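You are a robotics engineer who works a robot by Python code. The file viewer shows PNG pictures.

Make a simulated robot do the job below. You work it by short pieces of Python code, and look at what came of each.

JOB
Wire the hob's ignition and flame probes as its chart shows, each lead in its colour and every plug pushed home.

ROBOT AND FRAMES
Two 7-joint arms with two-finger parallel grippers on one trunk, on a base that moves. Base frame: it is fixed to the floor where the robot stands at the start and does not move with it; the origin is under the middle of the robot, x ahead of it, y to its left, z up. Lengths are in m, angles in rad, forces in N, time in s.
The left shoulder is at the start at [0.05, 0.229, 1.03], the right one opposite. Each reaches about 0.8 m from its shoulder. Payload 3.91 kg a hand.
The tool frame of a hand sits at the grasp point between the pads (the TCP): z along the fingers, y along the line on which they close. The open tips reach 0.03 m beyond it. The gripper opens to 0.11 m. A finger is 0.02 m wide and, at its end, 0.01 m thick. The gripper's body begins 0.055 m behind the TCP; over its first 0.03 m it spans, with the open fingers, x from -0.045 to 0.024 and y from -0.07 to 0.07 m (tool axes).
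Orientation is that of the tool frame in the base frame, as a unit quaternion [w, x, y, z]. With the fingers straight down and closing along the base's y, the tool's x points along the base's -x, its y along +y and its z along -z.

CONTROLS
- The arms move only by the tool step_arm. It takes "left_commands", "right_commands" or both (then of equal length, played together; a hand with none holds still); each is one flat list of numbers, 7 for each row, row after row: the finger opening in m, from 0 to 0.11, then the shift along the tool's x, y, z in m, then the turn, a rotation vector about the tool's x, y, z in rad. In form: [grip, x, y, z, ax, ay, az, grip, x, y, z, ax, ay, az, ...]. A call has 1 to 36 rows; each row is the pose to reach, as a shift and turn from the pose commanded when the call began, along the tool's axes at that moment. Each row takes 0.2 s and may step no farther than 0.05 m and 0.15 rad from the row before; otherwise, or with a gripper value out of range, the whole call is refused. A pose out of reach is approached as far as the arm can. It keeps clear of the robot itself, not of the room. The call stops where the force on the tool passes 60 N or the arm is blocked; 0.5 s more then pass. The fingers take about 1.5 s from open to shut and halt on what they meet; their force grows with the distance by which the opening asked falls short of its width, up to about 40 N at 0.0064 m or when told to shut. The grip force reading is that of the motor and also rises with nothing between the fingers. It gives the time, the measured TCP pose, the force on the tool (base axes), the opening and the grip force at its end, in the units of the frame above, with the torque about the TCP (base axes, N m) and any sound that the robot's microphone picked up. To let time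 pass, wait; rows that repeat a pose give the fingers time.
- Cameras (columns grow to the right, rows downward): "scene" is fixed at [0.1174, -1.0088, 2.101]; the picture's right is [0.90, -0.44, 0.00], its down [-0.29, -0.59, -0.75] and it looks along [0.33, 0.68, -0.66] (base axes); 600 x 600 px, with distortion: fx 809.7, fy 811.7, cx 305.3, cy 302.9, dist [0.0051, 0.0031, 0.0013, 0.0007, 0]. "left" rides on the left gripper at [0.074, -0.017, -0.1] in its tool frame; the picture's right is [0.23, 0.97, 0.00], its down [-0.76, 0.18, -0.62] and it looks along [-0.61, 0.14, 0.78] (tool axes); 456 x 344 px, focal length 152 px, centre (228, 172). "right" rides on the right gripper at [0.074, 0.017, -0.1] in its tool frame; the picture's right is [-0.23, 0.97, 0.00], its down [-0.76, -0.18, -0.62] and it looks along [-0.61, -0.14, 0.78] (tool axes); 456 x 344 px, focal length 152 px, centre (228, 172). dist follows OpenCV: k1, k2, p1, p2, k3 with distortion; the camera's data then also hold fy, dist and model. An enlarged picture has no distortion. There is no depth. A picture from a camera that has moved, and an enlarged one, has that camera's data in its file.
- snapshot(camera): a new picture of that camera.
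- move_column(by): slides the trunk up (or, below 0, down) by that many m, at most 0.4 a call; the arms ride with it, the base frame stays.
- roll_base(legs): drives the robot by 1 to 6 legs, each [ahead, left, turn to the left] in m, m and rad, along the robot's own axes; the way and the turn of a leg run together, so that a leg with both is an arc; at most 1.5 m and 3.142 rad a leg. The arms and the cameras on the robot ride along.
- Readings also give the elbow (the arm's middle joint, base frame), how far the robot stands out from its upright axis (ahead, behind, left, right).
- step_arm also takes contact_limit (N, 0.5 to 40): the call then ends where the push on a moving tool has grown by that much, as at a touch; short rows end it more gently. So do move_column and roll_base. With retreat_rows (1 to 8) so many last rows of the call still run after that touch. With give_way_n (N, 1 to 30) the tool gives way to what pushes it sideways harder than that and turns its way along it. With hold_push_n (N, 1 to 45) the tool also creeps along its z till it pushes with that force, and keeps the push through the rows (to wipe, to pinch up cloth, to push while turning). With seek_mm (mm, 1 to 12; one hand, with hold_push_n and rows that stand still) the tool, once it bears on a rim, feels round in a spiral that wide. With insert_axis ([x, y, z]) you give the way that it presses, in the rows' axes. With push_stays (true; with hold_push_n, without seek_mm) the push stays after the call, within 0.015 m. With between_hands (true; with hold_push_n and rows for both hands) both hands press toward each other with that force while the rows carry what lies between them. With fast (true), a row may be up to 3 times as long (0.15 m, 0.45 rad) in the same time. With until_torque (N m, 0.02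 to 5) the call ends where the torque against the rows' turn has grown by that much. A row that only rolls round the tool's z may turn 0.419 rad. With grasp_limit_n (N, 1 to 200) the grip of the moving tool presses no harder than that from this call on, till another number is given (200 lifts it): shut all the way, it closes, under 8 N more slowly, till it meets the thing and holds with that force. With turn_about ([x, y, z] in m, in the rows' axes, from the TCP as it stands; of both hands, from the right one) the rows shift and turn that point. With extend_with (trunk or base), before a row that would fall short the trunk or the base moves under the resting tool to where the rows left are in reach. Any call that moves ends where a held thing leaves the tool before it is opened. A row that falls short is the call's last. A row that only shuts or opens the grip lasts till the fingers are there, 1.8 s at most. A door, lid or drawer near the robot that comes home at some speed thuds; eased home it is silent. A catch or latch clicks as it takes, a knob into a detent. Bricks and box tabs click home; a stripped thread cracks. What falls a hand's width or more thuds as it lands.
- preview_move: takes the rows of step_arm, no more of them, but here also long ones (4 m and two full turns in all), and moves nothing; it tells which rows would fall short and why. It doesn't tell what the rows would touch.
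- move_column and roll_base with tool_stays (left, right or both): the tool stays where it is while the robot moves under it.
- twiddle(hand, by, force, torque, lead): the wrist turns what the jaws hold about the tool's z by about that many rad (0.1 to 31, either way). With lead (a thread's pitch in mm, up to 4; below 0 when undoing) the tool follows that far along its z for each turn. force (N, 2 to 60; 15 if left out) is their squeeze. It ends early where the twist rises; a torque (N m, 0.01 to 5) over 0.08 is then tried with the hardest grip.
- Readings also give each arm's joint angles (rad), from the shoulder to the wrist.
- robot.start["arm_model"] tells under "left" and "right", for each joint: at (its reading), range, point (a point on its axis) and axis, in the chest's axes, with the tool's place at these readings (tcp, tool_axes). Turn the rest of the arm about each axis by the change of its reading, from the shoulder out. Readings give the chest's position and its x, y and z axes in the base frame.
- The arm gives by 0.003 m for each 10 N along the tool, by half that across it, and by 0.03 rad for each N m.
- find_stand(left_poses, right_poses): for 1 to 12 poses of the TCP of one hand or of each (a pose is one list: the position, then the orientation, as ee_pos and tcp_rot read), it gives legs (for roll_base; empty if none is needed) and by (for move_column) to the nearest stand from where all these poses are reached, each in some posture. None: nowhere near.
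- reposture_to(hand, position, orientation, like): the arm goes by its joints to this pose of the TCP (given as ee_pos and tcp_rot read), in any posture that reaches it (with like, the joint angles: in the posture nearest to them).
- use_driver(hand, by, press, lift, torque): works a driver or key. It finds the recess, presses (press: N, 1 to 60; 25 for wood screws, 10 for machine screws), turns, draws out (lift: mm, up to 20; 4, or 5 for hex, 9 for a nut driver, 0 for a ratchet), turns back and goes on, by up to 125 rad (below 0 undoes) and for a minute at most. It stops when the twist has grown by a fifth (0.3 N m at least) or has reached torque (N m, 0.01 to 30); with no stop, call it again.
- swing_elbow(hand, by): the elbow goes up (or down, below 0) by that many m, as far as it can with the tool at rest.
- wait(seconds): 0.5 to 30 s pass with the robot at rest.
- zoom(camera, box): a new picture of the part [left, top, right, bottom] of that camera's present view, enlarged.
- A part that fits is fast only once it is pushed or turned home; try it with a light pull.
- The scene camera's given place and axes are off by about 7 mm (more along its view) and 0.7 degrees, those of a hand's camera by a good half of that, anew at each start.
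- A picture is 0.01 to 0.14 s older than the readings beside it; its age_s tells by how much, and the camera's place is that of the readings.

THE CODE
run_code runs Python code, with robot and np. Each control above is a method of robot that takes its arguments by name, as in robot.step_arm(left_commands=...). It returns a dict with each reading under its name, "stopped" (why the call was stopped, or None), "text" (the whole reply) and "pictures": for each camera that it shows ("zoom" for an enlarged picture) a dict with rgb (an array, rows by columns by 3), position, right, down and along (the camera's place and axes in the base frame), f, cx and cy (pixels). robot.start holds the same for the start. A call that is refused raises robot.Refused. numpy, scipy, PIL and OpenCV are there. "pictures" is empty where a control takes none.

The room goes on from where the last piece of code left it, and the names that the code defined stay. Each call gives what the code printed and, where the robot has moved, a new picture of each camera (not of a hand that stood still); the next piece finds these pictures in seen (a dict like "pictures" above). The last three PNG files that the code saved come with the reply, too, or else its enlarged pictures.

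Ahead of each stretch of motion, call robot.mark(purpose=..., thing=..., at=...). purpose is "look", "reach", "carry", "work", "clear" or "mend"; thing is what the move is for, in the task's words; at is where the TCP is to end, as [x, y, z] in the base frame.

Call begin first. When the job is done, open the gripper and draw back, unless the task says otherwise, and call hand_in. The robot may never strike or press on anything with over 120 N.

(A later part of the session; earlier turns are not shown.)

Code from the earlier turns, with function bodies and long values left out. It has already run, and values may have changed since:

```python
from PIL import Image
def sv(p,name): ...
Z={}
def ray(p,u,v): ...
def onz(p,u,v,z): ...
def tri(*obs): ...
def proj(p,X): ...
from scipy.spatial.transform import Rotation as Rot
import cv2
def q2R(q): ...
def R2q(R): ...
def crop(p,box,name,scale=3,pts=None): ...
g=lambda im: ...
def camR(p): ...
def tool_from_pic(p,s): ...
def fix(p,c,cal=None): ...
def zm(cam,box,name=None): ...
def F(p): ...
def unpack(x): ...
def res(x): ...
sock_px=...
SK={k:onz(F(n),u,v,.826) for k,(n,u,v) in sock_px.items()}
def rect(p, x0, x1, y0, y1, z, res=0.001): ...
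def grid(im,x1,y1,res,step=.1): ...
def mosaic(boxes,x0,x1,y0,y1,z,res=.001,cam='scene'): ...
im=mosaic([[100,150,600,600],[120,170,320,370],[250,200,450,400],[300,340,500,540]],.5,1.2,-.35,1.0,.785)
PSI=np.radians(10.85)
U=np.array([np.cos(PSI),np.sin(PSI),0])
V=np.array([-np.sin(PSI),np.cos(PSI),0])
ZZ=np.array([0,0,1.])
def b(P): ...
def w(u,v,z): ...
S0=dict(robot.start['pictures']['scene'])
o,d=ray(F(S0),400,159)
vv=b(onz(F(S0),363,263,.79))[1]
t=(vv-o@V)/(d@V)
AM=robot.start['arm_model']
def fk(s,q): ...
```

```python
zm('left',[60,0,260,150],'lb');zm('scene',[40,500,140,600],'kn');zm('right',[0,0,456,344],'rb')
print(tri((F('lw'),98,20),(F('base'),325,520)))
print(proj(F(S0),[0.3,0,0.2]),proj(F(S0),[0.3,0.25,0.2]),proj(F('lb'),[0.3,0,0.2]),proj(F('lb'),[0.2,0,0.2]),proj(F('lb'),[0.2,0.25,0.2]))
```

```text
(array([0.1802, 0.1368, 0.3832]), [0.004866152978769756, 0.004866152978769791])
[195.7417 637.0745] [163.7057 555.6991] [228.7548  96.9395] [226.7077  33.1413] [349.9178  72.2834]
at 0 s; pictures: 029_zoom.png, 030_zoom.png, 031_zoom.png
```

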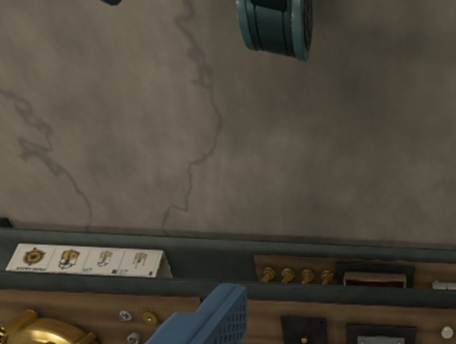

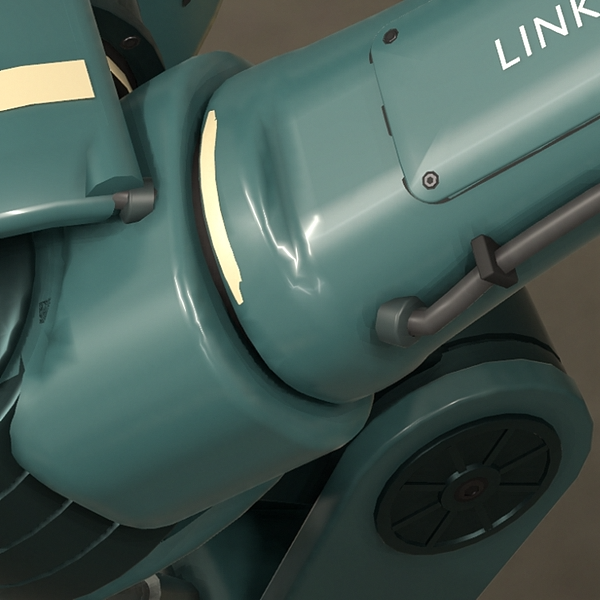

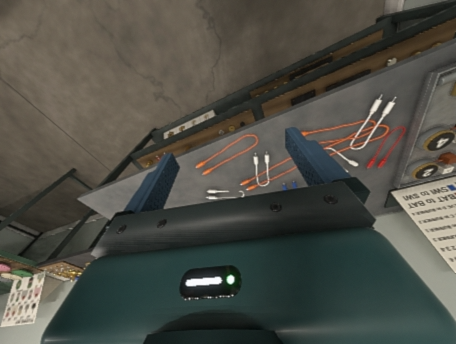

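```python
TH=np.radians(55)
SK['o4']=w(.812,.390,.826)
def Rhand(a,n,th=None):
    th=TH if th is None else th
    z=np.sin(th)*a-np.cos(th)*n;x=np.cos(th)*a+np.sin(th)*n
    return np.column_stack([x,np.cross(z,x),z])
def hdir(phi): phi=np.radians(phi);return np.cos(phi)*U+np.sin(phi)*V
def Rins(phi): return Rhand(-ZZ,hdir(phi))
def Rpick(phi): return Rhand(hdir(phi),ZZ)
def Rz(a): c,s=np.cos(a),np.sin(a);return np.array([[c,-s,0],[s,c,0],[0,0,1.]])
def Ry(a): c,s=np.cos(a),np.sin(a);return np.array([[c,0,s],[0,1,0],[-s,0,c]])
def Rx(a): c,s=np.cos(a),np.sin(a);return np.array([[1,0,0],[0,c,-s],[0,s,c]])
RNG=np.array(AM['left']['range'])
R0=np.diag([-1.,1,-1])
def fk2(s,q):
    g=1 if s=='left' else -1
    S=np.array([.05,.229*g,0]);A=Ry(-q[0])@Rx(g*q[1])@Rz(g*q[2]);E=S+A@[.02,0,-.31]
    B=A@Ry(-q[3]);W=E+B@[-.02,0,-.30];C=B@Rz(g*q[4])@Ry(-q[5])@Rz(g*q[6])
    return W+C@[0,0,-.19],C@R0,S,E,W,A,B
for s in('left','right'): print(fk2(s,AM[s]['at'])[:2],AM[s]['tcp'])
def iks(s,P,R,sw):
    # P,R in chest axes; sw: elbow swivel, 0 = down, + = outward
    g=1 if s=='left' else -1
    S=np.array([.05,.229*g,0]);W=P-.19*R[:,2];d=W-S;L=np.linalg.norm(d)
    l1=np.hypot(.02,.31);l2=np.hypot(.02,.30);off=np.arctan2(.02,.31)+np.arctan2(.02,.30)
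    c=(L*L-l1*l1-l2*l2)/(2*l1*l2)
    if abs(c)>1: return []
    q4=np.arccos(c)+off
    wl=np.array([.02,0,-.31])+Ry(-q4)@[-.02,0,-.30];e1=wl/np.linalg.norm(wl)
    el=np.array([.02,0,-.31]);e2=el-e1*(el@e1);e2/=np.linalg.norm(e2)
    d/=L;dn=-ZZ+d*d[2];dn/=np.linalg.norm(dn);ou=np.cross(d,dn)*g
    e=np.cos(sw)*dn+np.sin(sw)*ou
    A=np.column_stack([d,e,np.cross(d,e)])@np.column_stack([e1,e2,np.cross(e1,e2)]).T
    a=Rot.from_matrix(A).as_euler('YXZ');out=[]
    B=A@Ry(-q4);wv=Rot.from_matrix(B.T@R@R0.T).as_euler('ZYZ')
    wr=lambda x:(x+np.pi)%(2*np.pi)-np.pi
    for aa in (a,[a[0]+np.pi,np.pi-a[1],a[2]+np.pi]):
        for ww in (wv,[wv[0]+np.pi,-wv[1],wv[2]+np.pi]):
            q=wr(np.array([-aa[0],g*aa[1],g*aa[2],q4,g*ww[0],-ww[1],g*ww[2]]))
            if (q>RNG[:,0]).all() and (q<RNG[:,1]).all(): out.append(q)
    return out
def chest(u,v,hd,z): return w(u,v,z),Rz(PSI+np.radians(hd))
def toch(ch,P,R): return ch[1].T@(P-ch[0]),ch[1].T@R
GP=np.array([0,0,.022])
def feas(s,ch,P,R,wall=.735-.075):
    Pc,Rc=toch(ch,P,R);o=[]
    for sw in range(-20,171,10):
        for q in iks(s,Pc,Rc,np.radians(sw)):
            E=b(ch[0]+ch[1]@fk2(s,q)[3])
            if E[1]<wall and (E[2]>.92 or E[0]<.5) and abs(q[5])<1.85: o.append((sw,q,E))
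    return o
for st in ((.33,.30,0,1.15),(.33,.30,10,1.15),(.33,.26,10,1.15),(.33,.30,10,1.25)):
    ch=chest(*st);print(st)
    for s,lst in(('left',[('w1',170),('s2',160),('w3',160),('bat',160),('A',180),('o1',160)]),('right',[('s1',260),('w2',250),('sbat',260),('o3',260),('o1',260),('D',250)])):
        for k,phi in lst:
            R=Rins(phi);o=feas(s,ch,SK[k]+.02*ZZ-R@GP,R);sw=sorted({x[0] for x in o})
            print('  ',s,k,(sw[0],sw[-1],len(sw)) if sw else None,o[len(o)//2][1].round(2) if o else '')
```

```text
(array([0.3201, 0.3489, 0.0607]), array([[-1.    , -0.0013,  0.0003],
       [-0.0013,  1.    ,  0.0001],
       [-0.0003,  0.0001, -1.    ]])) [0.3201, 0.3489, 0.0607]
(array([ 0.5013, -0.0768,  0.0797]), array([[-1.    ,  0.    ,  0.0002],
       [ 0.    ,  1.    ,  0.0001],
       [-0.0002,  0.0001, -1.    ]])) [0.5013, -0.0768, 0.0797]
(0.33, 0.3, 0, 1.15)
   left w1 (-20, 30, 3) [ 0.62  0.3  -0.16  1.39  0.41 -1.36 -0.06]
   left s2 (40, 40, 1) [ 0.67  0.42 -0.6   1.56 -2.56  1.31 -2.93]
   left w3 (0, 20, 3) [ 0.28  0.21  0.12  1.88 -2.71  1.61  2.81]
   left bat (-20, 20, 5) [ 0.    0.16 -0.02  2.27  0.32 -1.66 -0.16]
   left A (-20, 30, 6) [-0.21  0.08  0.36  2.43 -2.83  1.66  2.98]
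   left o1 None 
   right s1 None 
   right w2 (-20, 140, 17) [ 1.24 -0.13 -1.15  0.48 -1.7   1.01  2.35]
   right sbat (10, 150, 15) [ 1.28 -0.11 -1.56  0.99  1.52 -0.87 -0.37]
   right o3 (40, 110, 8) [ 1.28 -0.33 -1.6   0.81  1.5  -0.84 -0.32]
   right o1 None 
   right D (-20, 140, 15) [ 1.17  0.52 -1.62  2.08  0.9  -0.96  0.44]
(0.33, 0.3, 10, 1.15)
   left w1 (-20, 40, 7) [ 0.77  0.05 -0.19  1.16 -2.85  1.3   2.96]
   left s2 (-20, 140, 7) [ 0.91  0.3  -0.92  1.35  0.71 -1.17  0.25]
   left w3 (-20, 20, 5) [ 0.42  0.14 -0.09  1.72  0.42 -1.55 -0.33]
   left bat (-20, 20, 5) [ 0.15  0.13 -0.23  2.13  0.31 -1.64 -0.15]
   left A (-20, 20, 5) [-0.04 -0.01  0.17  2.32  0.2  -1.69 -0.26]
   left o1 (-20, 30, 3) [ 0.67  0.21 -0.29  1.35 -2.62  1.37  2.88]
   right s1 (-10, 140, 16) [ 1.21 -0.09 -1.16  0.6  -1.75  1.02  2.43]
   right w2 (-20, 140, 17) [ 1.12  0.23 -1.08  0.94 -1.84  1.05  2.61]
   right sbat (-10, 140, 16) [ 1.16  0.15 -1.37  1.25  1.26 -0.96 -0.2 ]
   right o3 (10, 150, 15) [ 1.1  -0.08 -1.28  1.1  -2.05  1.02  2.99]
   right o1 None 
   right D (-20, 140, 14) [ 1.1   0.72 -1.57  2.22  0.8  -1.    0.55]
(0.33, 0.26, 10, 1.15)
   left w1 (-20, 140, 10) [ 0.84  0.28 -0.45  1.12  0.58 -1.21 -0.09]
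   left s2 (-20, 140, 9) [ 0.98  0.43 -1.04  1.35 -2.29  1.08 -2.89]
   left w3 (-10, 30, 5) [ 0.44  0.18 -0.01  1.68 -2.67  1.56  2.73]
   left bat (-20, 30, 6) [ 0.14  0.15 -0.1   2.12  0.39 -1.65 -0.25]
   left A (-20, 30, 6) [-0.03  0.15  0.24  2.27  0.36 -1.67 -0.21]
   left o1 (-20, 40, 6) [ 0.69  0.25 -0.23  1.31 -2.57  1.36  2.79]
   right s1 None 
   right w2 (-20, 140, 17) [ 1.16  0.11 -1.12  0.8  -1.84  1.01  2.61]
   right sbat (0, 150, 16) [ 1.19  0.01 -1.39  1.09 -1.87  0.94  2.92]
   right o3 (20, 140, 13) [ 1.28 -0.21 -1.57  0.88 -1.74  0.83  2.98]
   right o1 None 
   right D (-20, 140, 14) [ 1.16  0.58 -1.62  2.14 -2.36  1.02 -2.51]
(0.33, 0.3, 10, 1.25)
   left w1 (-20, 140, 10) [ 0.77  0.18 -0.52  0.91  0.52 -0.95 -0.08]
   left s2 (-20, 140, 14) [ 0.89  0.29 -1.14  1.13 -2.4   0.86 -2.86]
   left w3 (-20, 30, 6) [ 0.31  0.13 -0.11  1.53 -2.74  1.27  2.71]
   left bat (-20, 30, 6) [ 0.    0.14 -0.24  1.93  0.28 -1.3  -0.23]
   left A (-20, 30, 6) [-0.22  0.11  0.07  2.1   0.24 -1.29 -0.18]
   left o1 (-20, 30, 6) [ 0.58  0.09 -0.16  1.14 -2.72  1.14  2.68]
   right s1 None 
   right w2 (-20, 140, 17) [ 1.03  0.1  -1.12  0.62 -1.75  0.86  2.35]
   right sbat (-10, 140, 16) [ 0.95  0.06 -1.28  1.02 -1.99  0.86  2.73]
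   right o3 (0, 140, 15) [ 1.05 -0.14 -1.51  0.84 -1.88  0.74  2.85]
   right o1 None 
   right D (-20, 130, 16) [ 0.57  0.64 -1.26  2.01  0.6  -0.97  0.23]
at 0 s; pictures: none, as the robot has not moved
```

```python
ST=dict(robot.start)
def upd(r):
    global ST
    ST.update({k:v for k,v in r.items() if k!='pictures'});return r
def snap(c):
    p=robot.snapshot(camera=c)['pictures'][c];p['cam']=c;return p
def pose(s): return tool_from_pic(snap(s),s)
def chest_now(): return np.array(ST['chest position']),np.array(ST['chest axes']).T
def base_now():
    x,y,h=ST['robot x, y, heading'];p=b(np.array([x,y,0]));return p[0],p[1],np.degrees(h-PSI)
def leg_to(u,v,hd,frm=None):
    u0,v0,h0=base_now() if frm is None else frm
    d=Rz(PSI+np.radians(h0)).T@(w(u,v,0)-w(u0,v0,0));return [float(d[0]),float(d[1]),float(np.radians(hd-h0))]
def swivel(s,q):
    g=1 if s=='left' else -1
    _,_,S,E,W,_,_=fk2(s,q);d=(W-S)/np.linalg.norm(W-S);dn=-ZZ+d*d[2];dn/=np.linalg.norm(dn);ou=np.cross(d,dn)*g
    return np.degrees(np.arctan2((E-S)@ou,(E-S)@dn))
def show(r=None):
    if r is not None: upd(r);print('stopped:',r['stopped'],'t',r.get('time'))
    for s in('left','right'):
        q=np.array(ST[s+'_joint angles'])
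        print(s,'tcp_b',b(np.array(ST[s+'_ee_pos'])),'F',ST[s+'_contact_force'],'w',ST[s+'_gripper_width'],'g',ST[s+'_grip_force'],'q',q.round(2),'sw %.0f'%swivel(s,q),'elb',b(np.array(ST[s+'_elbow'])).round(3))
    print('base',np.round(base_now(),3),'chest z',ST['chest position'][2],'out',ST['stands out'])
GPR=np.array([-.0066,0,.0252]);GPL=np.array([0,0,.020])
for n,(t,bk) in {'W1a':((272,60),(247,108)),'W1b':((307,66),(278,113))}.items():
    T=onz(F('r1'),*t,.787);B=onz(F('r1'),*bk,.787);d=b(T-B);print(n,b(T),b(B),np.linalg.norm(d),np.degrees(np.arctan2(d[1],d[0])))
HS=(.33,.31,10,1.2);ch=chest(*HS)
R=Rpick(148)
for dz in(0,.10,.35):
    o=feas('right',ch,w(.675,.171,.787+dz)-R@GPR,R)
    print(dz,[(x[0],x[1].round(2).tolist()) for x in o if x[1][5]<0][::3])
R=Rins(165)
o=feas('left',ch,w(.78,.38,1.0)-R@GPL,R);print([(x[0],x[1].round(2).tolist(),x[2].round(2)) for x in o if x[1][5]<0])
```

```text
W1a [0.6449 0.1818 0.787 ] [0.6905 0.1644 0.787 ] 0.04877308522462823 159.1208960930571
W1b [0.6664 0.2162 0.787 ] [0.711 0.197 0.787] 0.048532666678717584 156.74877441249484
0 [(60, [0.43, 0.68, -0.7, 1.4, 1.67, -1.82, 1.17]), (90, [0.83, 0.85, -1.39, 1.4, 2.07, -1.49, 1.07]), (120, [1.3, 0.78, -2.15, 1.4, 2.51, -1.23, 0.84])]
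0.1 [(70, [0.63, 0.89, -0.85, 1.65, 1.96, -1.76, 1.38]), (100, [1.25, 0.99, -1.73, 1.65, 2.31, -1.43, 1.17]), (130, [1.77, 0.79, -2.5, 1.65, 2.74, -1.21, 0.84])]
0.35 [(80, [1.51, 1.08, -1.28, 1.81, 2.58, -1.79, 1.71]), (100, [-1.07, 2.08, 1.15, 1.81, 2.76, -1.66, 1.46])]
[(40, [0.8, 0.2, -0.89, 2.05, 0.47, -1.81, 0.7], array([0.56, 0.63, 0.99])), (50, [0.92, 0.28, -1.01, 2.05, 0.58, -1.73, 0.83], array([0.57, 0.66, 1.03])), (130, [2.11, 0.24, -2.2, 2.05, 1.1, -0.8, 1.63], array([0.59, 0.65, 1.35])), (140, [2.22, 0.14, -2.32, 2.05, 1.11, -0.66, 1.73], array([0.58, 0.62, 1.38])), (150, [2.32, 0.04, -2.42, 2.05, 1.09, -0.53, 1.85], array([0.57, 0.58, 1.4 ])), (160, [2.41, -0.08, -2.52, 2.05, 1.03, -0.4, 2.02], array([0.56, 0.55, 1.42]))]
at 0 s; pictures: none, as the robot has not moved
```

```python
def rng_sw(s,ch,P,R):
    o=[x for x in feas(s,ch,P,R) if x[1][5]<0];return sorted({x[0] for x in o}),o
for HS in ((.33,.31,10,1.2),(.33,.33,12,1.2),(.33,.31,15,1.2),(.33,.33,12,1.23)):
    ch=chest(*HS);print(HS)
    for s,P,R,G in (('left',SK['w1']+.02*ZZ,Rins(170),GPL),('left',SK['w1']+.10*ZZ,Rins(170),GPL),('left',w(.80,.42,.95),Rins(165),GPL),('right',SK['s1']+.02*ZZ,Rins(255),GPR),('right',SK['s1']+.1*ZZ,Rins(255),GPR),('right',w(.82,.28,1.1),Rins(255),GPR)):
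        sw,o=rng_sw(s,ch,P-R@G,R);print('  ',s,b(P).round(2),sw,o[len(o)//3][1].round(2) if o else '')
HS=(.33,.32,12,1.2);ch=chest(*HS)
R=Rpick(159);Pc,Rc=toch(ch,w(.675,.171,.787+.08)-R@GPR,R)
qR=[q for q in iks('right',Pc,Rc,np.radians(95)) if q[5]<0][0];print(qR)
q0=np.array(ST['right_joint angles'])
for t in np.linspace(0,1,9):
    k=fk2('right',q0+(qR-q0)*t);print(b(ch[0]+ch[1]@k[0]).round(2),b(ch[0]+ch[1]@k[3]).round(2))
R=Rins(165);Pc,Rc=toch(ch,w(.80,.42,.95)-R@GPL,R)
qL=[q for q in iks('left',Pc,Rc,np.radians(20)) if q[5]<0][0];print(qL,Pc)
q0=np.array(ST['left_joint angles'])
for t in np.linspace(0,1,9):
    k=fk2('left',q0+(qL-q0)*t);print(k[0].round(2),k[3].round(2))
```

```text
(0.33, 0.31, 10, 1.2)
   left [0.97 0.57 0.85] [-20, -10, 0, 10, 20, 30, 40, 140] [ 0.71 -0.05 -0.06  1.05  0.17 -1.18 -0.29]
   left [0.97 0.57 0.93] [-20, -10, 0, 10, 20, 30] [ 0.79 -0.06 -0.06  1.2   0.16 -1.39 -0.25]
   left [0.8  0.42 0.95] [-10, 0, 10, 20, 30, 40, 140, 150] [ 0.41 -0.03 -0.5   1.99  0.12 -1.76  0.15]
   right [0.94 0.5  0.85] [-20, -10, 0, 10, 20, 30, 40, 50, 60, 70, 80, 90, 100, 110, 120, 130] [ 0.98 -0.14 -0.7   0.66  0.88 -1.06 -0.72]
   right [0.94 0.5  0.93] [-10, 0, 10, 20, 30, 40, 50, 60, 70, 80, 90, 100, 110, 120, 130, 140] [ 1.08 -0.05 -0.82  0.86  0.99 -1.19 -0.53]
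   right [0.82 0.28 1.1 ] [40, 50, 60, 70, 80, 90, 100, 110, 120, 130] [ 1.53  0.93 -1.28  1.93  1.72 -1.21 -0.13]
(0.33, 0.33, 12, 1.2)
   left [0.97 0.57 0.85] [-20, -10, 0, 10, 20, 30] [ 0.74 -0.1  -0.11  1.    0.14 -1.15 -0.25]
   left [0.97 0.57 0.93] [-20, -10, 0, 10, 20, 30] [ 0.81 -0.11 -0.11  1.15  0.13 -1.37 -0.22]
   left [0.8  0.42 0.95] [-10, 0, 10, 20, 30, 140, 150] [ 0.44 -0.08 -0.57  1.94  0.09 -1.74  0.18]
   right [0.94 0.5  0.85] [-20, -10, 0, 10, 20, 30, 40, 50, 60, 70, 80, 90, 100, 110, 120, 130] [ 0.9  -0.03 -0.67  0.84  0.86 -1.13 -0.67]
   right [0.94 0.5  0.93] [-20, -10, 0, 10, 20, 30, 40, 50, 60, 70, 80, 90, 100, 110, 120, 130, 140] [ 0.97  0.   -0.64  1.01  0.85 -1.31 -0.55]
   right [0.82 0.28 1.1 ] [40, 50, 60, 70, 80, 90, 100, 110, 120, 130] [ 1.51  1.04 -1.26  1.98  1.75 -1.22 -0.17]
(0.33, 0.31, 15, 1.2)
   left [0.97 0.57 0.85] [-20, -10, 0, 10, 20, 30, 40, 50, 130, 140] [ 0.81 -0.05 -0.28  0.9   0.29 -1.09 -0.21]
   left [0.97 0.57 0.93] [-20, -10, 0, 10, 20, 30, 40, 140] [ 0.86 -0.13 -0.11  1.06  0.16 -1.33 -0.26]
   left [0.8  0.42 0.95] [-10, 0, 10, 20, 30, 40, 140, 150] [ 0.45 -0.08 -0.57  1.91  0.13 -1.72  0.14]
   right [0.94 0.5  0.85] [-20, -10, 0, 10, 20, 30, 40, 50, 60, 70, 80, 90, 100, 110, 120, 130] [ 0.89 -0.   -0.66  0.86  0.84 -1.12 -0.63]
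   right [0.94 0.5  0.93] [-20, -10, 0, 10, 20, 30, 40, 50, 60, 70, 80, 90, 100, 110, 120, 130, 140] [ 0.96  0.02 -0.63  1.03  0.83 -1.3  -0.51]
   right [0.82 0.28 1.1 ] [40, 50, 60, 70, 80, 90, 100, 110, 120, 130, 140] [ 1.51  1.07 -1.25  2.01  1.72 -1.21 -0.1 ]
(0.33, 0.33, 12, 1.23)
   left [0.97 0.57 0.85] [-20, -10, 0, 10, 20, 30, 40, 140] [ 0.73 -0.1  -0.11  0.92  0.15 -1.06 -0.26]
   left [0.97 0.57 0.93] [-20, -10, 0, 10, 20, 30] [ 0.77 -0.11 -0.11  1.11  0.14 -1.29 -0.23]
   left [0.8  0.42 0.95] [-10, 0, 10, 20, 30, 140, 150] [ 0.38 -0.05 -0.59  1.91  0.08 -1.65  0.18]
   right [0.94 0.5  0.85] [-20, -10, 0, 10, 20, 30, 40, 50, 60, 70, 80, 90, 100, 110, 120, 130] [ 0.89 -0.05 -0.68  0.74  0.88 -1.05 -0.74]
   right [0.94 0.5  0.93] [-20, -10, 0, 10, 20, 30, 40, 50, 60, 70, 80, 90, 100, 110, 120, 130, 140] [ 0.94 -0.   -0.65  0.96  0.85 -1.24 -0.59]
   right [0.82 0.28 1.1 ] [40, 50, 60, 70, 80, 90, 100, 110, 120, 130, 140] [ 1.41  1.05 -1.24  1.99  1.68 -1.18 -0.18]
[ 1.095   0.9561 -1.5637  1.5811  2.172  -1.5978  1.0873]
[0.84 0.35 1.28] [0.71 0.11 1.34]
[0.82 0.42 1.26] [0.72 0.09 1.3 ]
[0.83 0.46 1.29] [0.73 0.06 1.27]
[0.9  0.46 1.31] [0.73 0.04 1.23]
[1.   0.41 1.25] [0.72 0.01 1.2 ]
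[1.04 0.33 1.11] [ 0.71 -0.02  1.17]
[0.98 0.26 0.96] [ 0.69 -0.04  1.14]
[0.84 0.21 0.87] [ 0.67 -0.07  1.12]
[0.69 0.16 0.89] [ 0.65 -0.09  1.11]
[ 0.5138  0.0523 -0.6525  1.9507  0.2251 -1.717   0.3116] [ 0.4703  0.0053 -0.2336]
[0.32 0.35 0.06] [0.06 0.48 0.18]
[0.34 0.41 0.  ] [0.06 0.52 0.1 ]
[ 0.36  0.44 -0.08] [0.07 0.54 0.02]
[ 0.38  0.43 -0.16] [ 0.08  0.53 -0.06]
[ 0.4   0.39 -0.23] [ 0.11  0.5  -0.13]
[ 0.43  0.32 -0.28] [ 0.14  0.46 -0.19]
[ 0.46  0.23 -0.3 ] [ 0.17  0.39 -0.24]
[ 0.47  0.12 -0.29] [ 0.2   0.32 -0.26]
[ 0.47  0.01 -0.23] [ 0.22  0.23 -0.26]
at 0 s; pictures: none, as the robot has not moved
```

```python
R=Rpick(159);robot.mark(purpose='reach',thing='white lead',at=(w(.675,.171,.867)-R@GPR).tolist())
r=robot.move_column(by=.17);show(r)
def repost(s,q):
    c,C=chest_now();P,R=fk2(s,q)[:2]
    return robot.reposture_to(hand=s,position=(c+C@P).tolist(),orientation=R2q(C@R),like=[float(x) for x in q])
try:
    r=repost('right',qR);show(r)
    r=repost('left',qL);show(r)
except robot.Refused as e: print('refused',e)
```

```text
stopped: None t 2.7
left tcp_b [0.3803 0.2823 1.2597] F [-0.2, -0.7, 0.2] w 0.1099 g 0.1 q [ 0.04  2.15  0.45  1.9   2.29 -1.77  0.53] sw 105 elb [0.15  0.465 1.376]
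right tcp_b [ 0.4784 -0.1693  1.2791] F [0.0, -0.2, -0.2] w 0.1099 g 0.0 q [ 2.02  0.23 -1.4   1.05 -1.29  2.01 -2.22] sw 90 elb [ 0.266 -0.335  1.335]
base [  0.001  -0.001 -10.907] chest z 1.1986 out [0.549, 0.295, 0.557, 0.349]
stopped: None t 8.6
left tcp_b [0.38   0.2837 1.2599] F [-0.1, 0.1, 0.2] w 0.1099 g 0.1 q [ 0.04  2.15  0.45  1.9   2.29 -1.77  0.53] sw 105 elb [0.152 0.461 1.377]
right tcp_b [ 0.2734 -0.2855  0.8859] F [0.9, 0.0, -0.3] w 0.1099 g 0.0 q [ 1.04  0.95 -1.48  1.58  2.14 -1.63  1.1 ] sw 92 elb [ 0.125 -0.503  1.099]
base [  0.001  -0.001 -10.907] chest z 1.1996 out [0.505, 0.295, 0.557, 0.534]
refused it found no way there; nothing moved
at 9 s; pictures: scene, right, left
```

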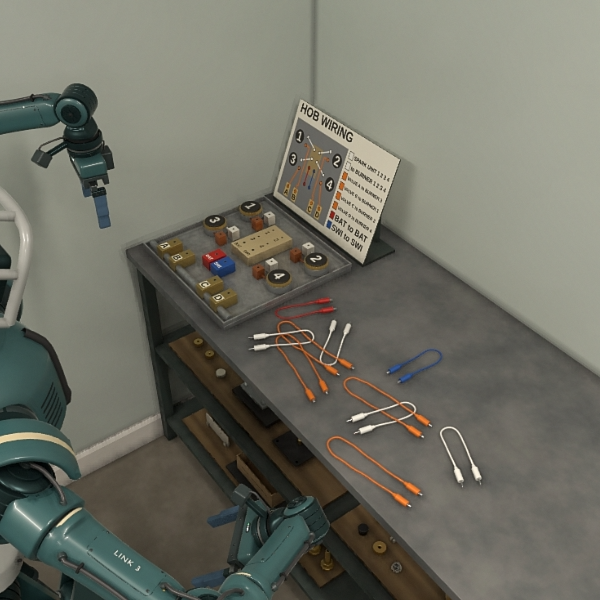

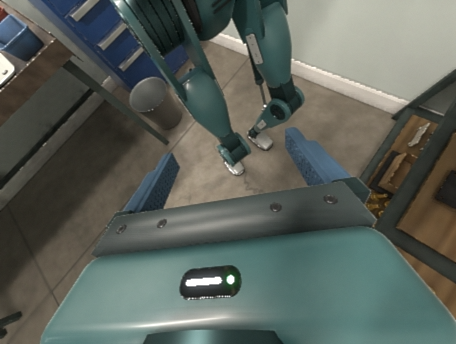

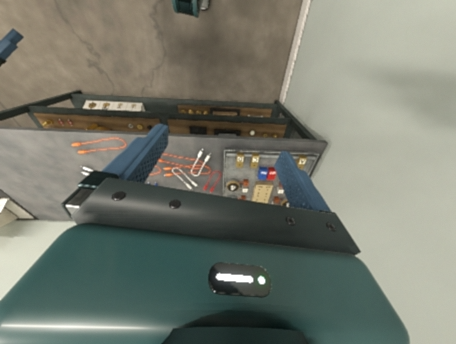

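```python
zm('scene',[235,290,365,420],'cl');zm('scene',[230,205,330,305],'h4');zm('left',[150,130,330,225],'lf2')
SK['o4']=onz(F('h4'),0,0,.826)
im=mosaic([[100,150,600,600],[120,170,320,370],[240,280,380,420]],.55,.92,0.03,.45,.785,res=.0005)
Image.fromarray(im).save('a.png');sv(Z['h4'],'b.png');sv(Z['cl'],'c.png')
```

```text
at 9 s; pictures: a.png, b.png, c.png
```

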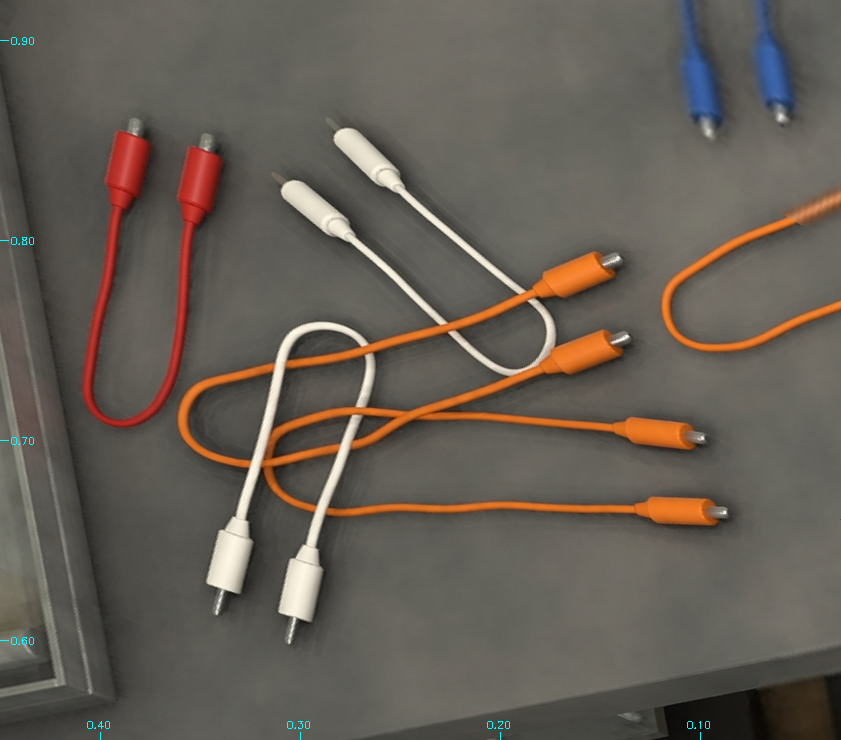

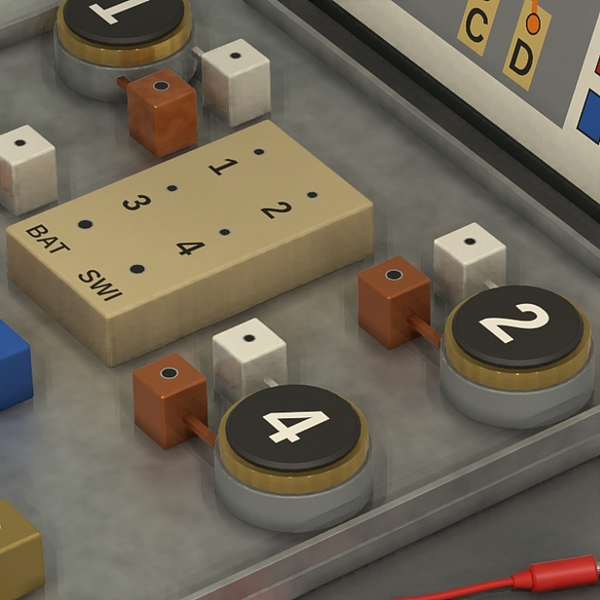

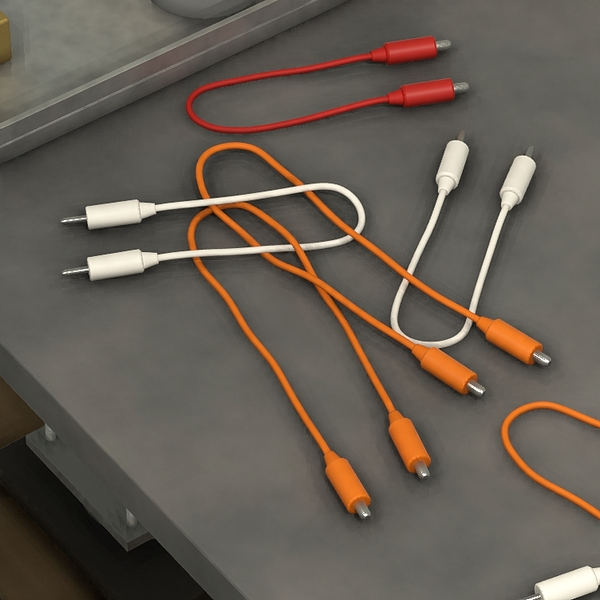

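```python
SK['o4']=onz(F('h4'),169.5,373,.826);SK['w4']=onz(F('h4'),249,338,.826)
p=zm('scene',[260,305,360,405],'cl2');crop(p,[40,50,380,390],'a.png',3)
p=zm('scene',[320,360,420,460],'cl3');crop(p,[130,150,600,480],'b.png',2)
p=zm('left',[160,140,236,197],'cl4');crop(p,[0,0,456,344],'c.png',2)
```

```text
at 9 s; pictures: a.png, b.png, c.png
```

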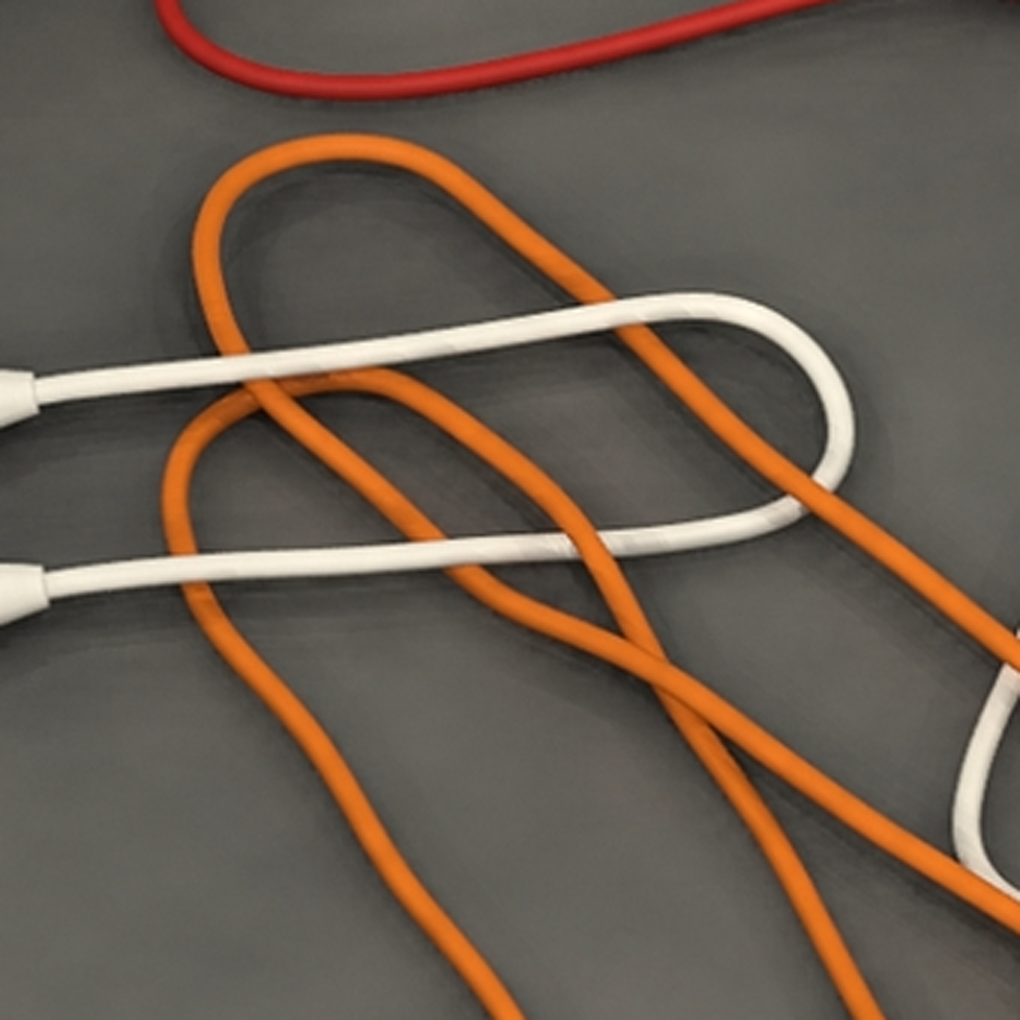

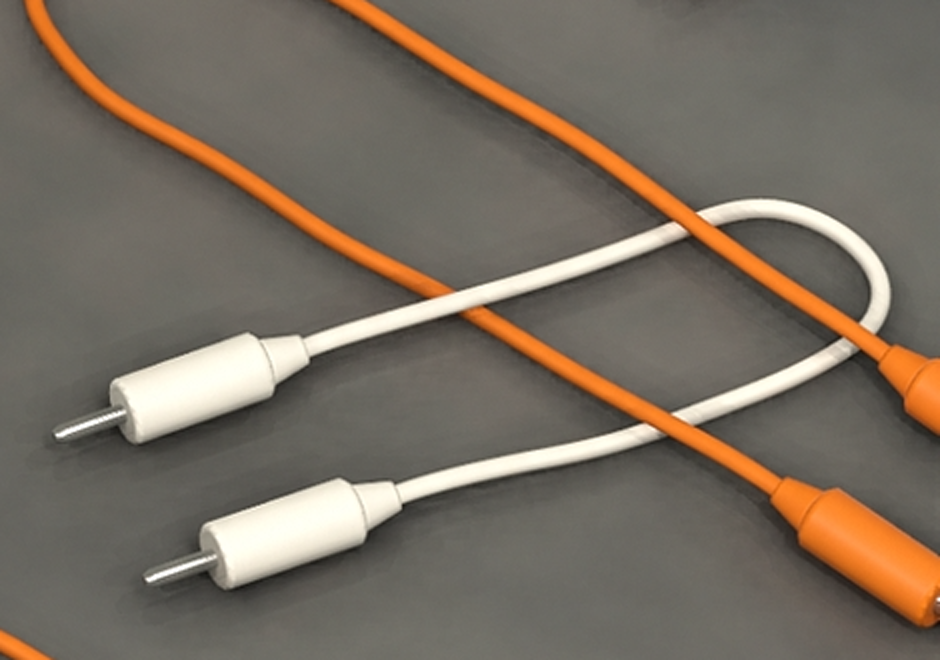

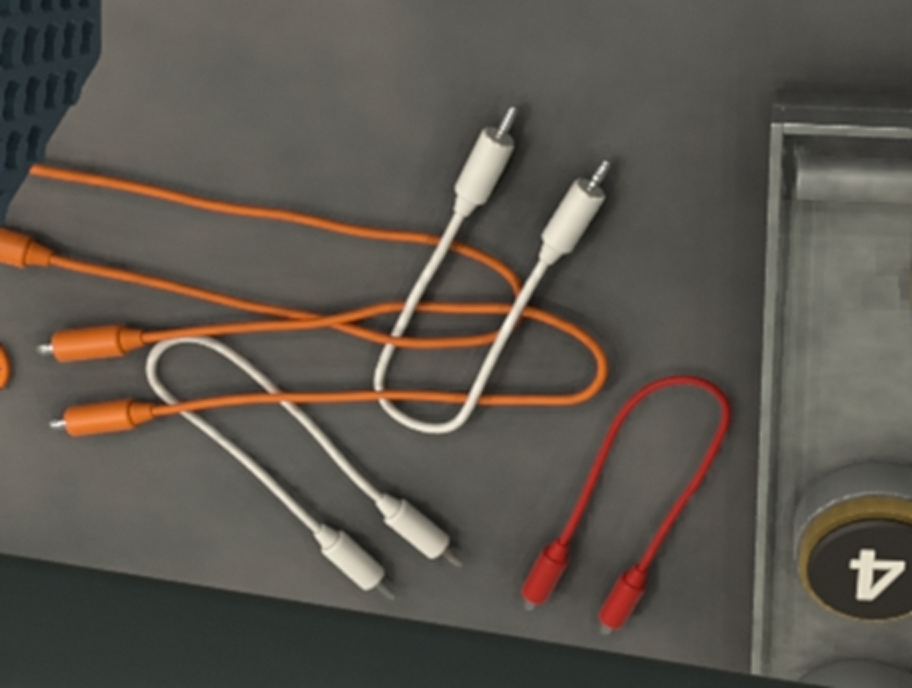

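```python
q0=np.array(ST['left_joint angles']);ch=chest(*HS)
def jpath_check(s,q0,q1):
    P=np.array([fk2(s,q0+(q1-q0)*t)[0] for t in np.linspace(0,1,30)]);d=P[-1]-P[0];d/=np.linalg.norm(d)
    e=P-P[0];dev=np.linalg.norm(e-np.outer(e@d,d),axis=1).max()
    return round(dev,3),round(min(P[0,2],P[-1,2])-P[:,2].min(),3)
for (u,v,z,phi) in ((.80,.42,.95,165),(.80,.48,.93,170),(.82,.50,.93,170),(.78,.50,.93,170),(.84,.46,.93,170)):
    for sw in (15,25,35):
        R=Rins(phi);Pc,Rc=toch(ch,w(u,v,z)-R@GPL,R)
        q=[q for q in iks('left',Pc,Rc,np.radians(sw)) if q[5]<0][0]
        print((u,v,z,phi),sw,jpath_check('left',q0,q),q.round(2),b(ch[0]+ch[1]@fk2('left',q)[3]).round(2))
```

```text
(0.8, 0.42, 0.95, 165) 15 (np.float64(0.255), np.float64(0.071)) [ 0.47 -0.01 -0.6   1.95  0.17 -1.73  0.24] [0.49 0.57 0.93]
(0.8, 0.42, 0.95, 165) 25 (np.float64(0.248), np.float64(0.061)) [ 0.56  0.11 -0.71  1.95  0.28 -1.7   0.38] [0.5  0.61 0.95]
(0.8, 0.42, 0.95, 165) 35 (np.float64(0.24), np.float64(0.052)) [ 0.66  0.21 -0.82  1.95  0.39 -1.65  0.52] [0.51 0.64 0.97]
(0.8, 0.48, 0.93, 170) 15 (np.float64(0.233), np.float64(0.048)) [ 0.4   0.08 -0.49  1.98  0.18 -1.68  0.21] [0.46 0.6  0.92]
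(0.8, 0.48, 0.93, 170) 25 (np.float64(0.228), np.float64(0.041)) [ 0.47  0.2  -0.6   1.98  0.29 -1.65  0.35] [0.47 0.64 0.94]
(0.8, 0.48, 0.93, 170) 35 (np.float64(0.224), np.float64(0.034)) [ 0.57  0.32 -0.72  1.98  0.39 -1.6   0.49] [0.48 0.67 0.96]
(0.82, 0.5, 0.93, 170) 15 (np.float64(0.228), np.float64(0.041)) [ 0.44  0.09 -0.43  1.91  0.22 -1.65  0.15] [0.47 0.6  0.93]
(0.82, 0.5, 0.93, 170) 25 (np.float64(0.223), np.float64(0.035)) [ 0.5   0.21 -0.55  1.91  0.32 -1.61  0.29] [0.48 0.64 0.94]
(0.82, 0.5, 0.93, 170) 35 (np.float64(0.219), np.float64(0.029)) [ 0.59  0.33 -0.67  1.91  0.42 -1.56  0.43] [0.49 0.68 0.96]
(0.78, 0.5, 0.93, 170) 15 (np.float64(0.219), np.float64(0.041)) [ 0.34  0.12 -0.44  2.07  0.21 -1.71  0.18] [0.44 0.61 0.92]
(0.78, 0.5, 0.93, 170) 25 (np.float64(0.215), np.float64(0.035)) [ 0.41  0.25 -0.55  2.07  0.31 -1.67  0.32] [0.45 0.65 0.93]
(0.78, 0.5, 0.93, 170) 35 (np.float64(0.211), np.float64(0.029)) [ 0.5   0.38 -0.67  2.07  0.4  -1.61  0.47] [0.46 0.69 0.95]
(0.84, 0.46, 0.93, 170) 15 (np.float64(0.251), np.float64(0.054)) [ 0.5   0.02 -0.52  1.81  0.16 -1.62  0.22] [0.49 0.58 0.94]
(0.84, 0.46, 0.93, 170) 25 (np.float64(0.246), np.float64(0.047)) [ 0.57  0.13 -0.64  1.81  0.28 -1.59  0.35] [0.5  0.62 0.95]
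(0.84, 0.46, 0.93, 170) 35 (np.float64(0.24), np.float64(0.04)) [ 0.66  0.23 -0.76  1.81  0.38 -1.55  0.48] [0.51 0.65 0.97]
at 9 s; pictures: none, as the robot has not moved
```

```python
from scipy.spatial.transform import Slerp
GP={'left':GPL.copy(),'right':GPR.copy()}
GRIP={'left':.11,'right':.11}
def dense(P0,R0_,wps,g,smooth=True):
    # wps: list of (grip point position, R); returns dense path of TCP poses, corners rounded
    pts=[(P0+R0_@g,R0_)]+list(wps);Ps=[];Qs=[]
    for (pa,Ra),(pb,Rb) in zip(pts[:-1],pts[1:]):
        rv=Rot.from_matrix(Ra.T@Rb).as_rotvec();n=max(2,int(max(np.linalg.norm(pb-pa)/.002,np.linalg.norm(rv)/.006)))
        for t in np.arange(n)/n: Ps.append(pa+(pb-pa)*t);Qs.append(Ra@Rot.from_rotvec(rv*t).as_matrix())
    Ps.append(pts[-1][0]);Qs.append(pts[-1][1]);Ps=np.array(Ps);Qs=np.array(Qs)
    if smooth and len(wps)>1:
        n=len(Ps);P2=Ps.copy();Q2=Qs.copy()
        for i in range(n):
            k=min(i,n-1-i,10);P2[i]=Ps[i-k:i+k+1].mean(0);u_,_,v_=np.linalg.svd(Qs[i-k:i+k+1].mean(0));Q2[i]=u_@v_
        Ps,Qs=P2,Q2
    return Ps-Qs@g,Qs
def arc(Ps,Qs,ds,da):
    c=[max(np.linalg.norm(Ps[i+1]-Ps[i])/ds,np.linalg.norm(Rot.from_matrix(Qs[i].T@Qs[i+1]).as_rotvec())/da,1e-9) for i in range(len(Ps)-1)]
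    return np.r_[0,np.cumsum(c)]
def profile(n):
    v=np.minimum(1,np.minimum(np.arange(n)+1,n-np.arange(n))/2.6);return np.cumsum(v)/v.sum(),v.sum()/v.max()
def plan(tg,ds=.035,da=.11,grip={},n=None,hold=0):
    # tg: {hand: [(point,R),...]}
    D={};L=0
    for s,wps in tg.items():
        P0,R0_=pose(s);Ps,Qs=dense(P0,R0_,wps,GP[s]);c=arc(Ps,Qs,ds,da);D[s]=(P0,R0_,Ps,Qs,c);L=max(L,c[-1])
    if n is None:
        n=1
        while profile(n)[1]<L: n+=1
    out={};path={}
    for s,(P0,R0_,Ps,Qs,c) in D.items():
        rows=[];path[s]=[]
        for t in profile(n)[0]:
            x=np.interp(t*c[-1],c,np.arange(len(c)));i=min(int(x),len(c)-2);f=x-i
            P=Ps[i]*(1-f)+Ps[i+1]*f;R=Qs[i]@Rot.from_rotvec(Rot.from_matrix(Qs[i].T@Qs[i+1]).as_rotvec()*f).as_matrix()
            rows.append([grip.get(s,GRIP[s])]+list(R0_.T@(P-P0))+list(Rot.from_matrix(R0_.T@R).as_rotvec()));path[s].append((P,R))
        rows+=[rows[-1]]*hold
        out[s+'_commands']=[float(x) for r_ in rows for x in r_]
    return out,path
LOG=[]
def go(tg,ds=.035,da=.11,grip={},n=None,hold=0,check=True,quiet=False,**kw):
    cmd,path=plan(tg,ds,da,grip,n,hold)
    if check:
        pv=robot.preview_move(**cmd)
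        if 'short' in pv['text'] and 'none' not in pv['text'].lower()[:400] and check!='force':
            pass
    r=robot.step_arm(**cmd,**kw);GRIP.update(grip);LOG.append(r['text'])
    if quiet: upd(r)
    else: show(r)
    return r
c,C=chest_now();R=Rins(170);Pc,Rc=toch(chest(*HS),w(.80,.46,.95),R)
tgL={'left':[(c+C@Pc,C@Rc)]}
cmd,path=plan(tgL,grip={'left':.04});pv=robot.preview_move(**cmd);print(len(path['left']),pv)
```

```text
15 {'stopped': None, 'text': 'left hand would fall short: row 13, 14, 15 (row 13: joint 1, 2 at its end (1 is at the shoulder); short by 0.026 m and 0.035 rad; another posture of the arm reaches the last pose; with extend_with the robot looks for a place from which the rows are in reach)', 'left hand would fall short': 'row 13, 14, 15 (row 13: joint 1, 2 at its end (1 is at the shoulder); short by 0.026 m and 0.035 rad; another posture of the arm reaches the last pose; with extend_with the robot looks for a place from which the rows are in reach)', 'pictures': {}}
at 9 s; pictures: scene
```

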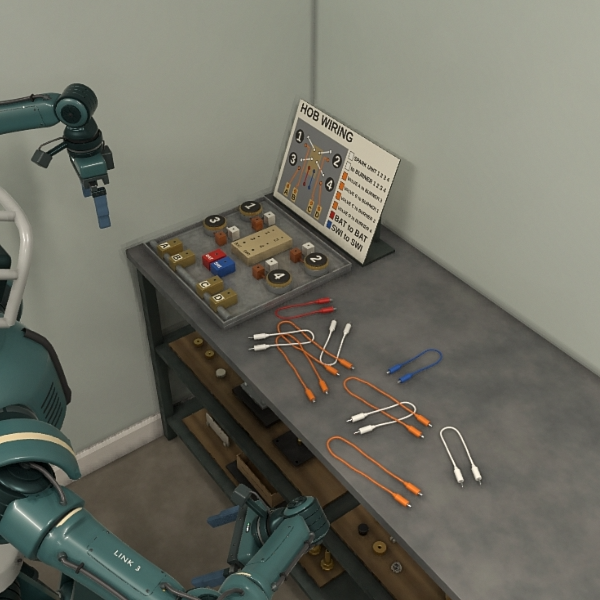

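```python
c,C=chest_now();R=Rins(170);Pc,Rc=toch(chest(*HS),w(.80,.46,.95),R)
best=None
for x in(.34,.38,.42):
  for y in(.1,.16,.22,.28):
    for z in(-.27,-.31):
      for sw in(25,35):
        qq=[q for q in iks('left',np.array([x,y,z]),Rc,np.radians(sw)) if q[5]<0]
        if qq:
            dv=jpath_check('left',q0,qq[0])
            if dv[0]<.185 and dv[1]<.04: print(x,y,z,sw,dv,qq[0].round(2))
```

```text
0.34 0.16 -0.31 25 (np.float64(0.168), np.float64(0.018)) [-0.19  0.44 -0.33  2.45  0.25 -1.48  0.21]
0.34 0.16 -0.31 35 (np.float64(0.171), np.float64(0.016)) [-0.12  0.59 -0.43  2.45  0.28 -1.43  0.37]
0.34 0.22 -0.31 25 (np.float64(0.121), np.float64(0.003)) [-0.32  0.35 -0.    2.44  0.43 -1.46 -0.07]
0.34 0.22 -0.31 35 (np.float64(0.123), np.float64(0.003)) [-0.31  0.52 -0.07  2.44  0.46 -1.39  0.09]
0.34 0.28 -0.27 25 (np.float64(0.078), np.float64(0.0)) [-0.26  0.32  0.31  2.47  0.66 -1.65 -0.23]
0.34 0.28 -0.27 35 (np.float64(0.077), np.float64(0.0)) [-0.31  0.48  0.26  2.47  0.72 -1.54 -0.1 ]
0.34 0.28 -0.31 25 (np.float64(0.083), np.float64(0.0)) [-0.34  0.28  0.28  2.39  0.61 -1.51 -0.31]
0.34 0.28 -0.31 35 (np.float64(0.083), np.float64(0.0)) [-0.38  0.43  0.22  2.39  0.65 -1.41 -0.18]
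0.38 0.16 -0.27 25 (np.float64(0.167), np.float64(0.019)) [ 0.03  0.4  -0.31  2.4   0.35 -1.65  0.21]
0.38 0.16 -0.27 35 (np.float64(0.167), np.float64(0.016)) [ 0.1   0.55 -0.41  2.4   0.41 -1.59  0.37]
0.38 0.16 -0.31 25 (np.float64(0.17), np.float64(0.014)) [-0.06  0.4  -0.33  2.33  0.3  -1.49  0.18]
0.38 0.16 -0.31 35 (np.float64(0.172), np.float64(0.011)) [ 0.01  0.55 -0.43  2.33  0.34 -1.44  0.34]
0.38 0.22 -0.27 25 (np.float64(0.125), np.float64(0.004)) [-0.07  0.39 -0.03  2.4   0.5  -1.63  0.01]
0.38 0.22 -0.27 35 (np.float64(0.125), np.float64(0.003)) [-0.06  0.55 -0.11  2.4   0.56 -1.55  0.15]
0.38 0.22 -0.31 25 (np.float64(0.127), np.float64(0.002)) [-0.17  0.37 -0.05  2.33  0.45 -1.48 -0.04]
0.38 0.22 -0.31 35 (np.float64(0.129), np.float64(0.001)) [-0.15  0.53 -0.13  2.33  0.49 -1.41  0.1 ]
0.38 0.28 -0.27 25 (np.float64(0.088), np.float64(0.0)) [-0.12  0.38  0.22  2.35  0.65 -1.64 -0.19]
0.38 0.28 -0.27 35 (np.float64(0.086), np.float64(0.0)) [-0.16  0.53  0.16  2.35  0.71 -1.54 -0.06]
0.38 0.28 -0.31 25 (np.float64(0.092), np.float64(0.0)) [-0.2   0.34  0.2   2.28  0.6  -1.51 -0.26]
0.38 0.28 -0.31 35 (np.float64(0.092), np.float64(0.0)) [-0.23  0.49  0.13  2.28  0.65 -1.41 -0.13]
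0.42 0.16 -0.27 25 (np.float64(0.17), np.float64(0.016)) [ 0.15  0.37 -0.32  2.27  0.38 -1.63  0.19]
0.42 0.16 -0.27 35 (np.float64(0.17), np.float64(0.013)) [ 0.21  0.52 -0.42  2.27  0.45 -1.57  0.33]
0.42 0.16 -0.31 25 (np.float64(0.174), np.float64(0.011)) [ 0.06  0.38 -0.33  2.2   0.34 -1.49  0.15]
0.42 0.16 -0.31 35 (np.float64(0.175), np.float64(0.008)) [ 0.13  0.52 -0.44  2.2   0.39 -1.44  0.3 ]
0.42 0.22 -0.27 25 (np.float64(0.133), np.float64(0.003)) [ 0.06  0.4  -0.08  2.27  0.51 -1.62  0.01]
0.42 0.22 -0.27 35 (np.float64(0.133), np.float64(0.002)) [ 0.08  0.55 -0.17  2.27  0.58 -1.54  0.15]
0.42 0.22 -0.31 25 (np.float64(0.136), np.float64(0.001)) [-0.02  0.38 -0.09  2.2   0.46 -1.49 -0.04]
0.42 0.22 -0.31 35 (np.float64(0.137), np.float64(0.001)) [-0.    0.53 -0.19  2.2   0.52 -1.41  0.1 ]
0.42 0.28 -0.27 25 (np.float64(0.1), np.float64(0.0)) [ 0.01  0.41  0.14  2.22  0.64 -1.62 -0.16]
0.42 0.28 -0.27 35 (np.float64(0.098), np.float64(0.0)) [-0.01  0.56  0.07  2.22  0.71 -1.53 -0.04]
0.42 0.28 -0.31 25 (np.float64(0.104), np.float64(0.0)) [-0.07  0.38  0.13  2.16  0.59 -1.5  -0.23]
0.42 0.28 -0.31 35 (np.float64(0.103), np.float64(0.0)) [-0.08  0.53  0.05  2.16  0.66 -1.41 -0.1 ]
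at 9 s; pictures: none, as the robot has not moved
```

```python
robot.mark(purpose='reach',thing='white lead',at=(c+C@Pc).tolist())
q=[q for q in iks('left',np.array([.42,.16,-.27]),Rc,np.radians(25)) if q[5]<0][0]
r=repost('left',q);show(r)
def go(tg,ds=.035,da=.11,grip={},n=None,hold=0,check=True,quiet=False,**kw):
    cmd,path=plan(tg,ds,da,grip,n,hold)
    if check:
        pv=robot.preview_move(**cmd)
        if any('short' in k for k in pv): raise Exception('PREVIEW '+pv['text'])
    r=robot.step_arm(**cmd,**kw);GRIP.update(grip);LOG.append(r['text'])
    if quiet: upd(r)
    else: show(r)
    return r
c,C=chest_now()
r=go({'left':[(c+C@Pc,C@Rc)]},grip={'left':.04});print(r['text'])
```

```text
Traceback (most recent call last):
  File "code23", line 3, in <module>
    r=repost('left',q);show(r)
  File "code17", line 5, in repost
    return robot.reposture_to(hand=s,position=(c+C@P).tolist(),orientation=R2q(C@R),like=[float(x) for x in q])
           ~~~~~~~~~~~~~~~~~~^^^^^^^^^^^^^^^^^^^^^^^^^^^^^^^^^^^^^^^^^^^^^^^^^^^^^^^^^^^^^^^^^^^^^^^^^^^^^^^^^^
Refused: it found no way there; nothing moved
at 9 s; pictures: scene
```

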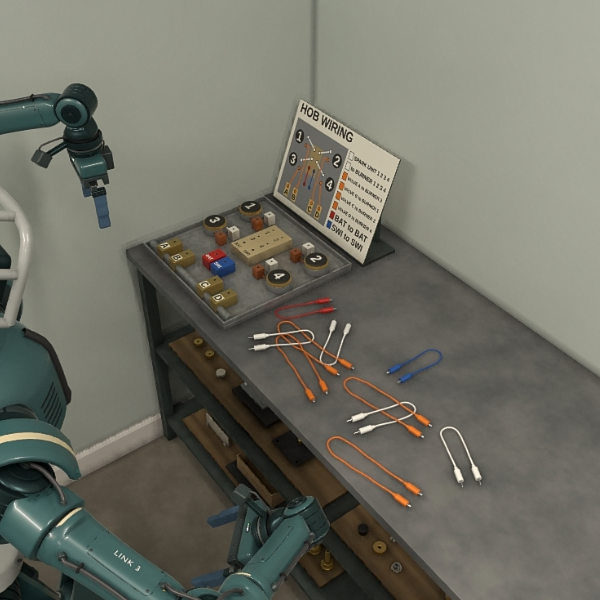

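```python
def go(tg,ds=.035,da=.11,grip={},n=None,hold=0,check=True,quiet=False,**kw):
    cmd,path=plan(tg,ds,da,grip,n,hold)
    if check:
        pv=robot.preview_move(**cmd)
        if any('short' in k for k in pv): raise Exception('PREVIEW '+pv['text'])
    r=robot.step_arm(**cmd,**kw);GRIP.update(grip);LOG.append(r['text'])
    if quiet: upd(r)
    else: show(r)
    return r
for P_,sw in (([.44,.16,-.30],35),([.44,.22,-.30],35),([.44,.28,-.31],35),([.44,.22,-.30],50),([.44,.28,-.31],50)):
    q=[q for q in iks('left',np.array(P_),Rc,np.radians(sw)) if q[5]<0][0]
    try:
        r=repost('left',q);print('ok',P_,sw,q.round(2));show(r);break
    except robot.Refused as e: print(P_,sw,q.round(2),e)
```

```text
[0.44, 0.16, -0.3] 35 [ 0.2   0.5  -0.44  2.15  0.43 -1.46  0.29] it found no way there; nothing moved
[0.44, 0.22, -0.3] 35 [ 0.09  0.53 -0.21  2.15  0.55 -1.44  0.11] it found no way there; nothing moved
ok [0.44, 0.28, -0.31] 35 [-0.01  0.54  0.    2.09  0.66 -1.4  -0.09]
stopped: None t 12.2
left tcp_b [0.4841 0.1918 0.8897] F [0.4, -0.8, 0.4] w 0.1099 g 0.0 q [-0.01  0.56 -0.01  2.1   0.67 -1.38 -0.07] sw 37 elb [0.14  0.377 0.94 ]
right tcp_b [ 0.2732 -0.2852  0.8858] F [-0.3, -0.2, -0.5] w 0.1099 g 0.1 q [ 1.05  0.95 -1.5   1.58  2.15 -1.62  1.1 ] sw 93 elb [ 0.126 -0.503  1.104]
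base [  0.001  -0.001 -10.907] chest z 1.1996 out [0.505, 0.295, 0.461, 0.533]
at 12 s; pictures: scene, left
```

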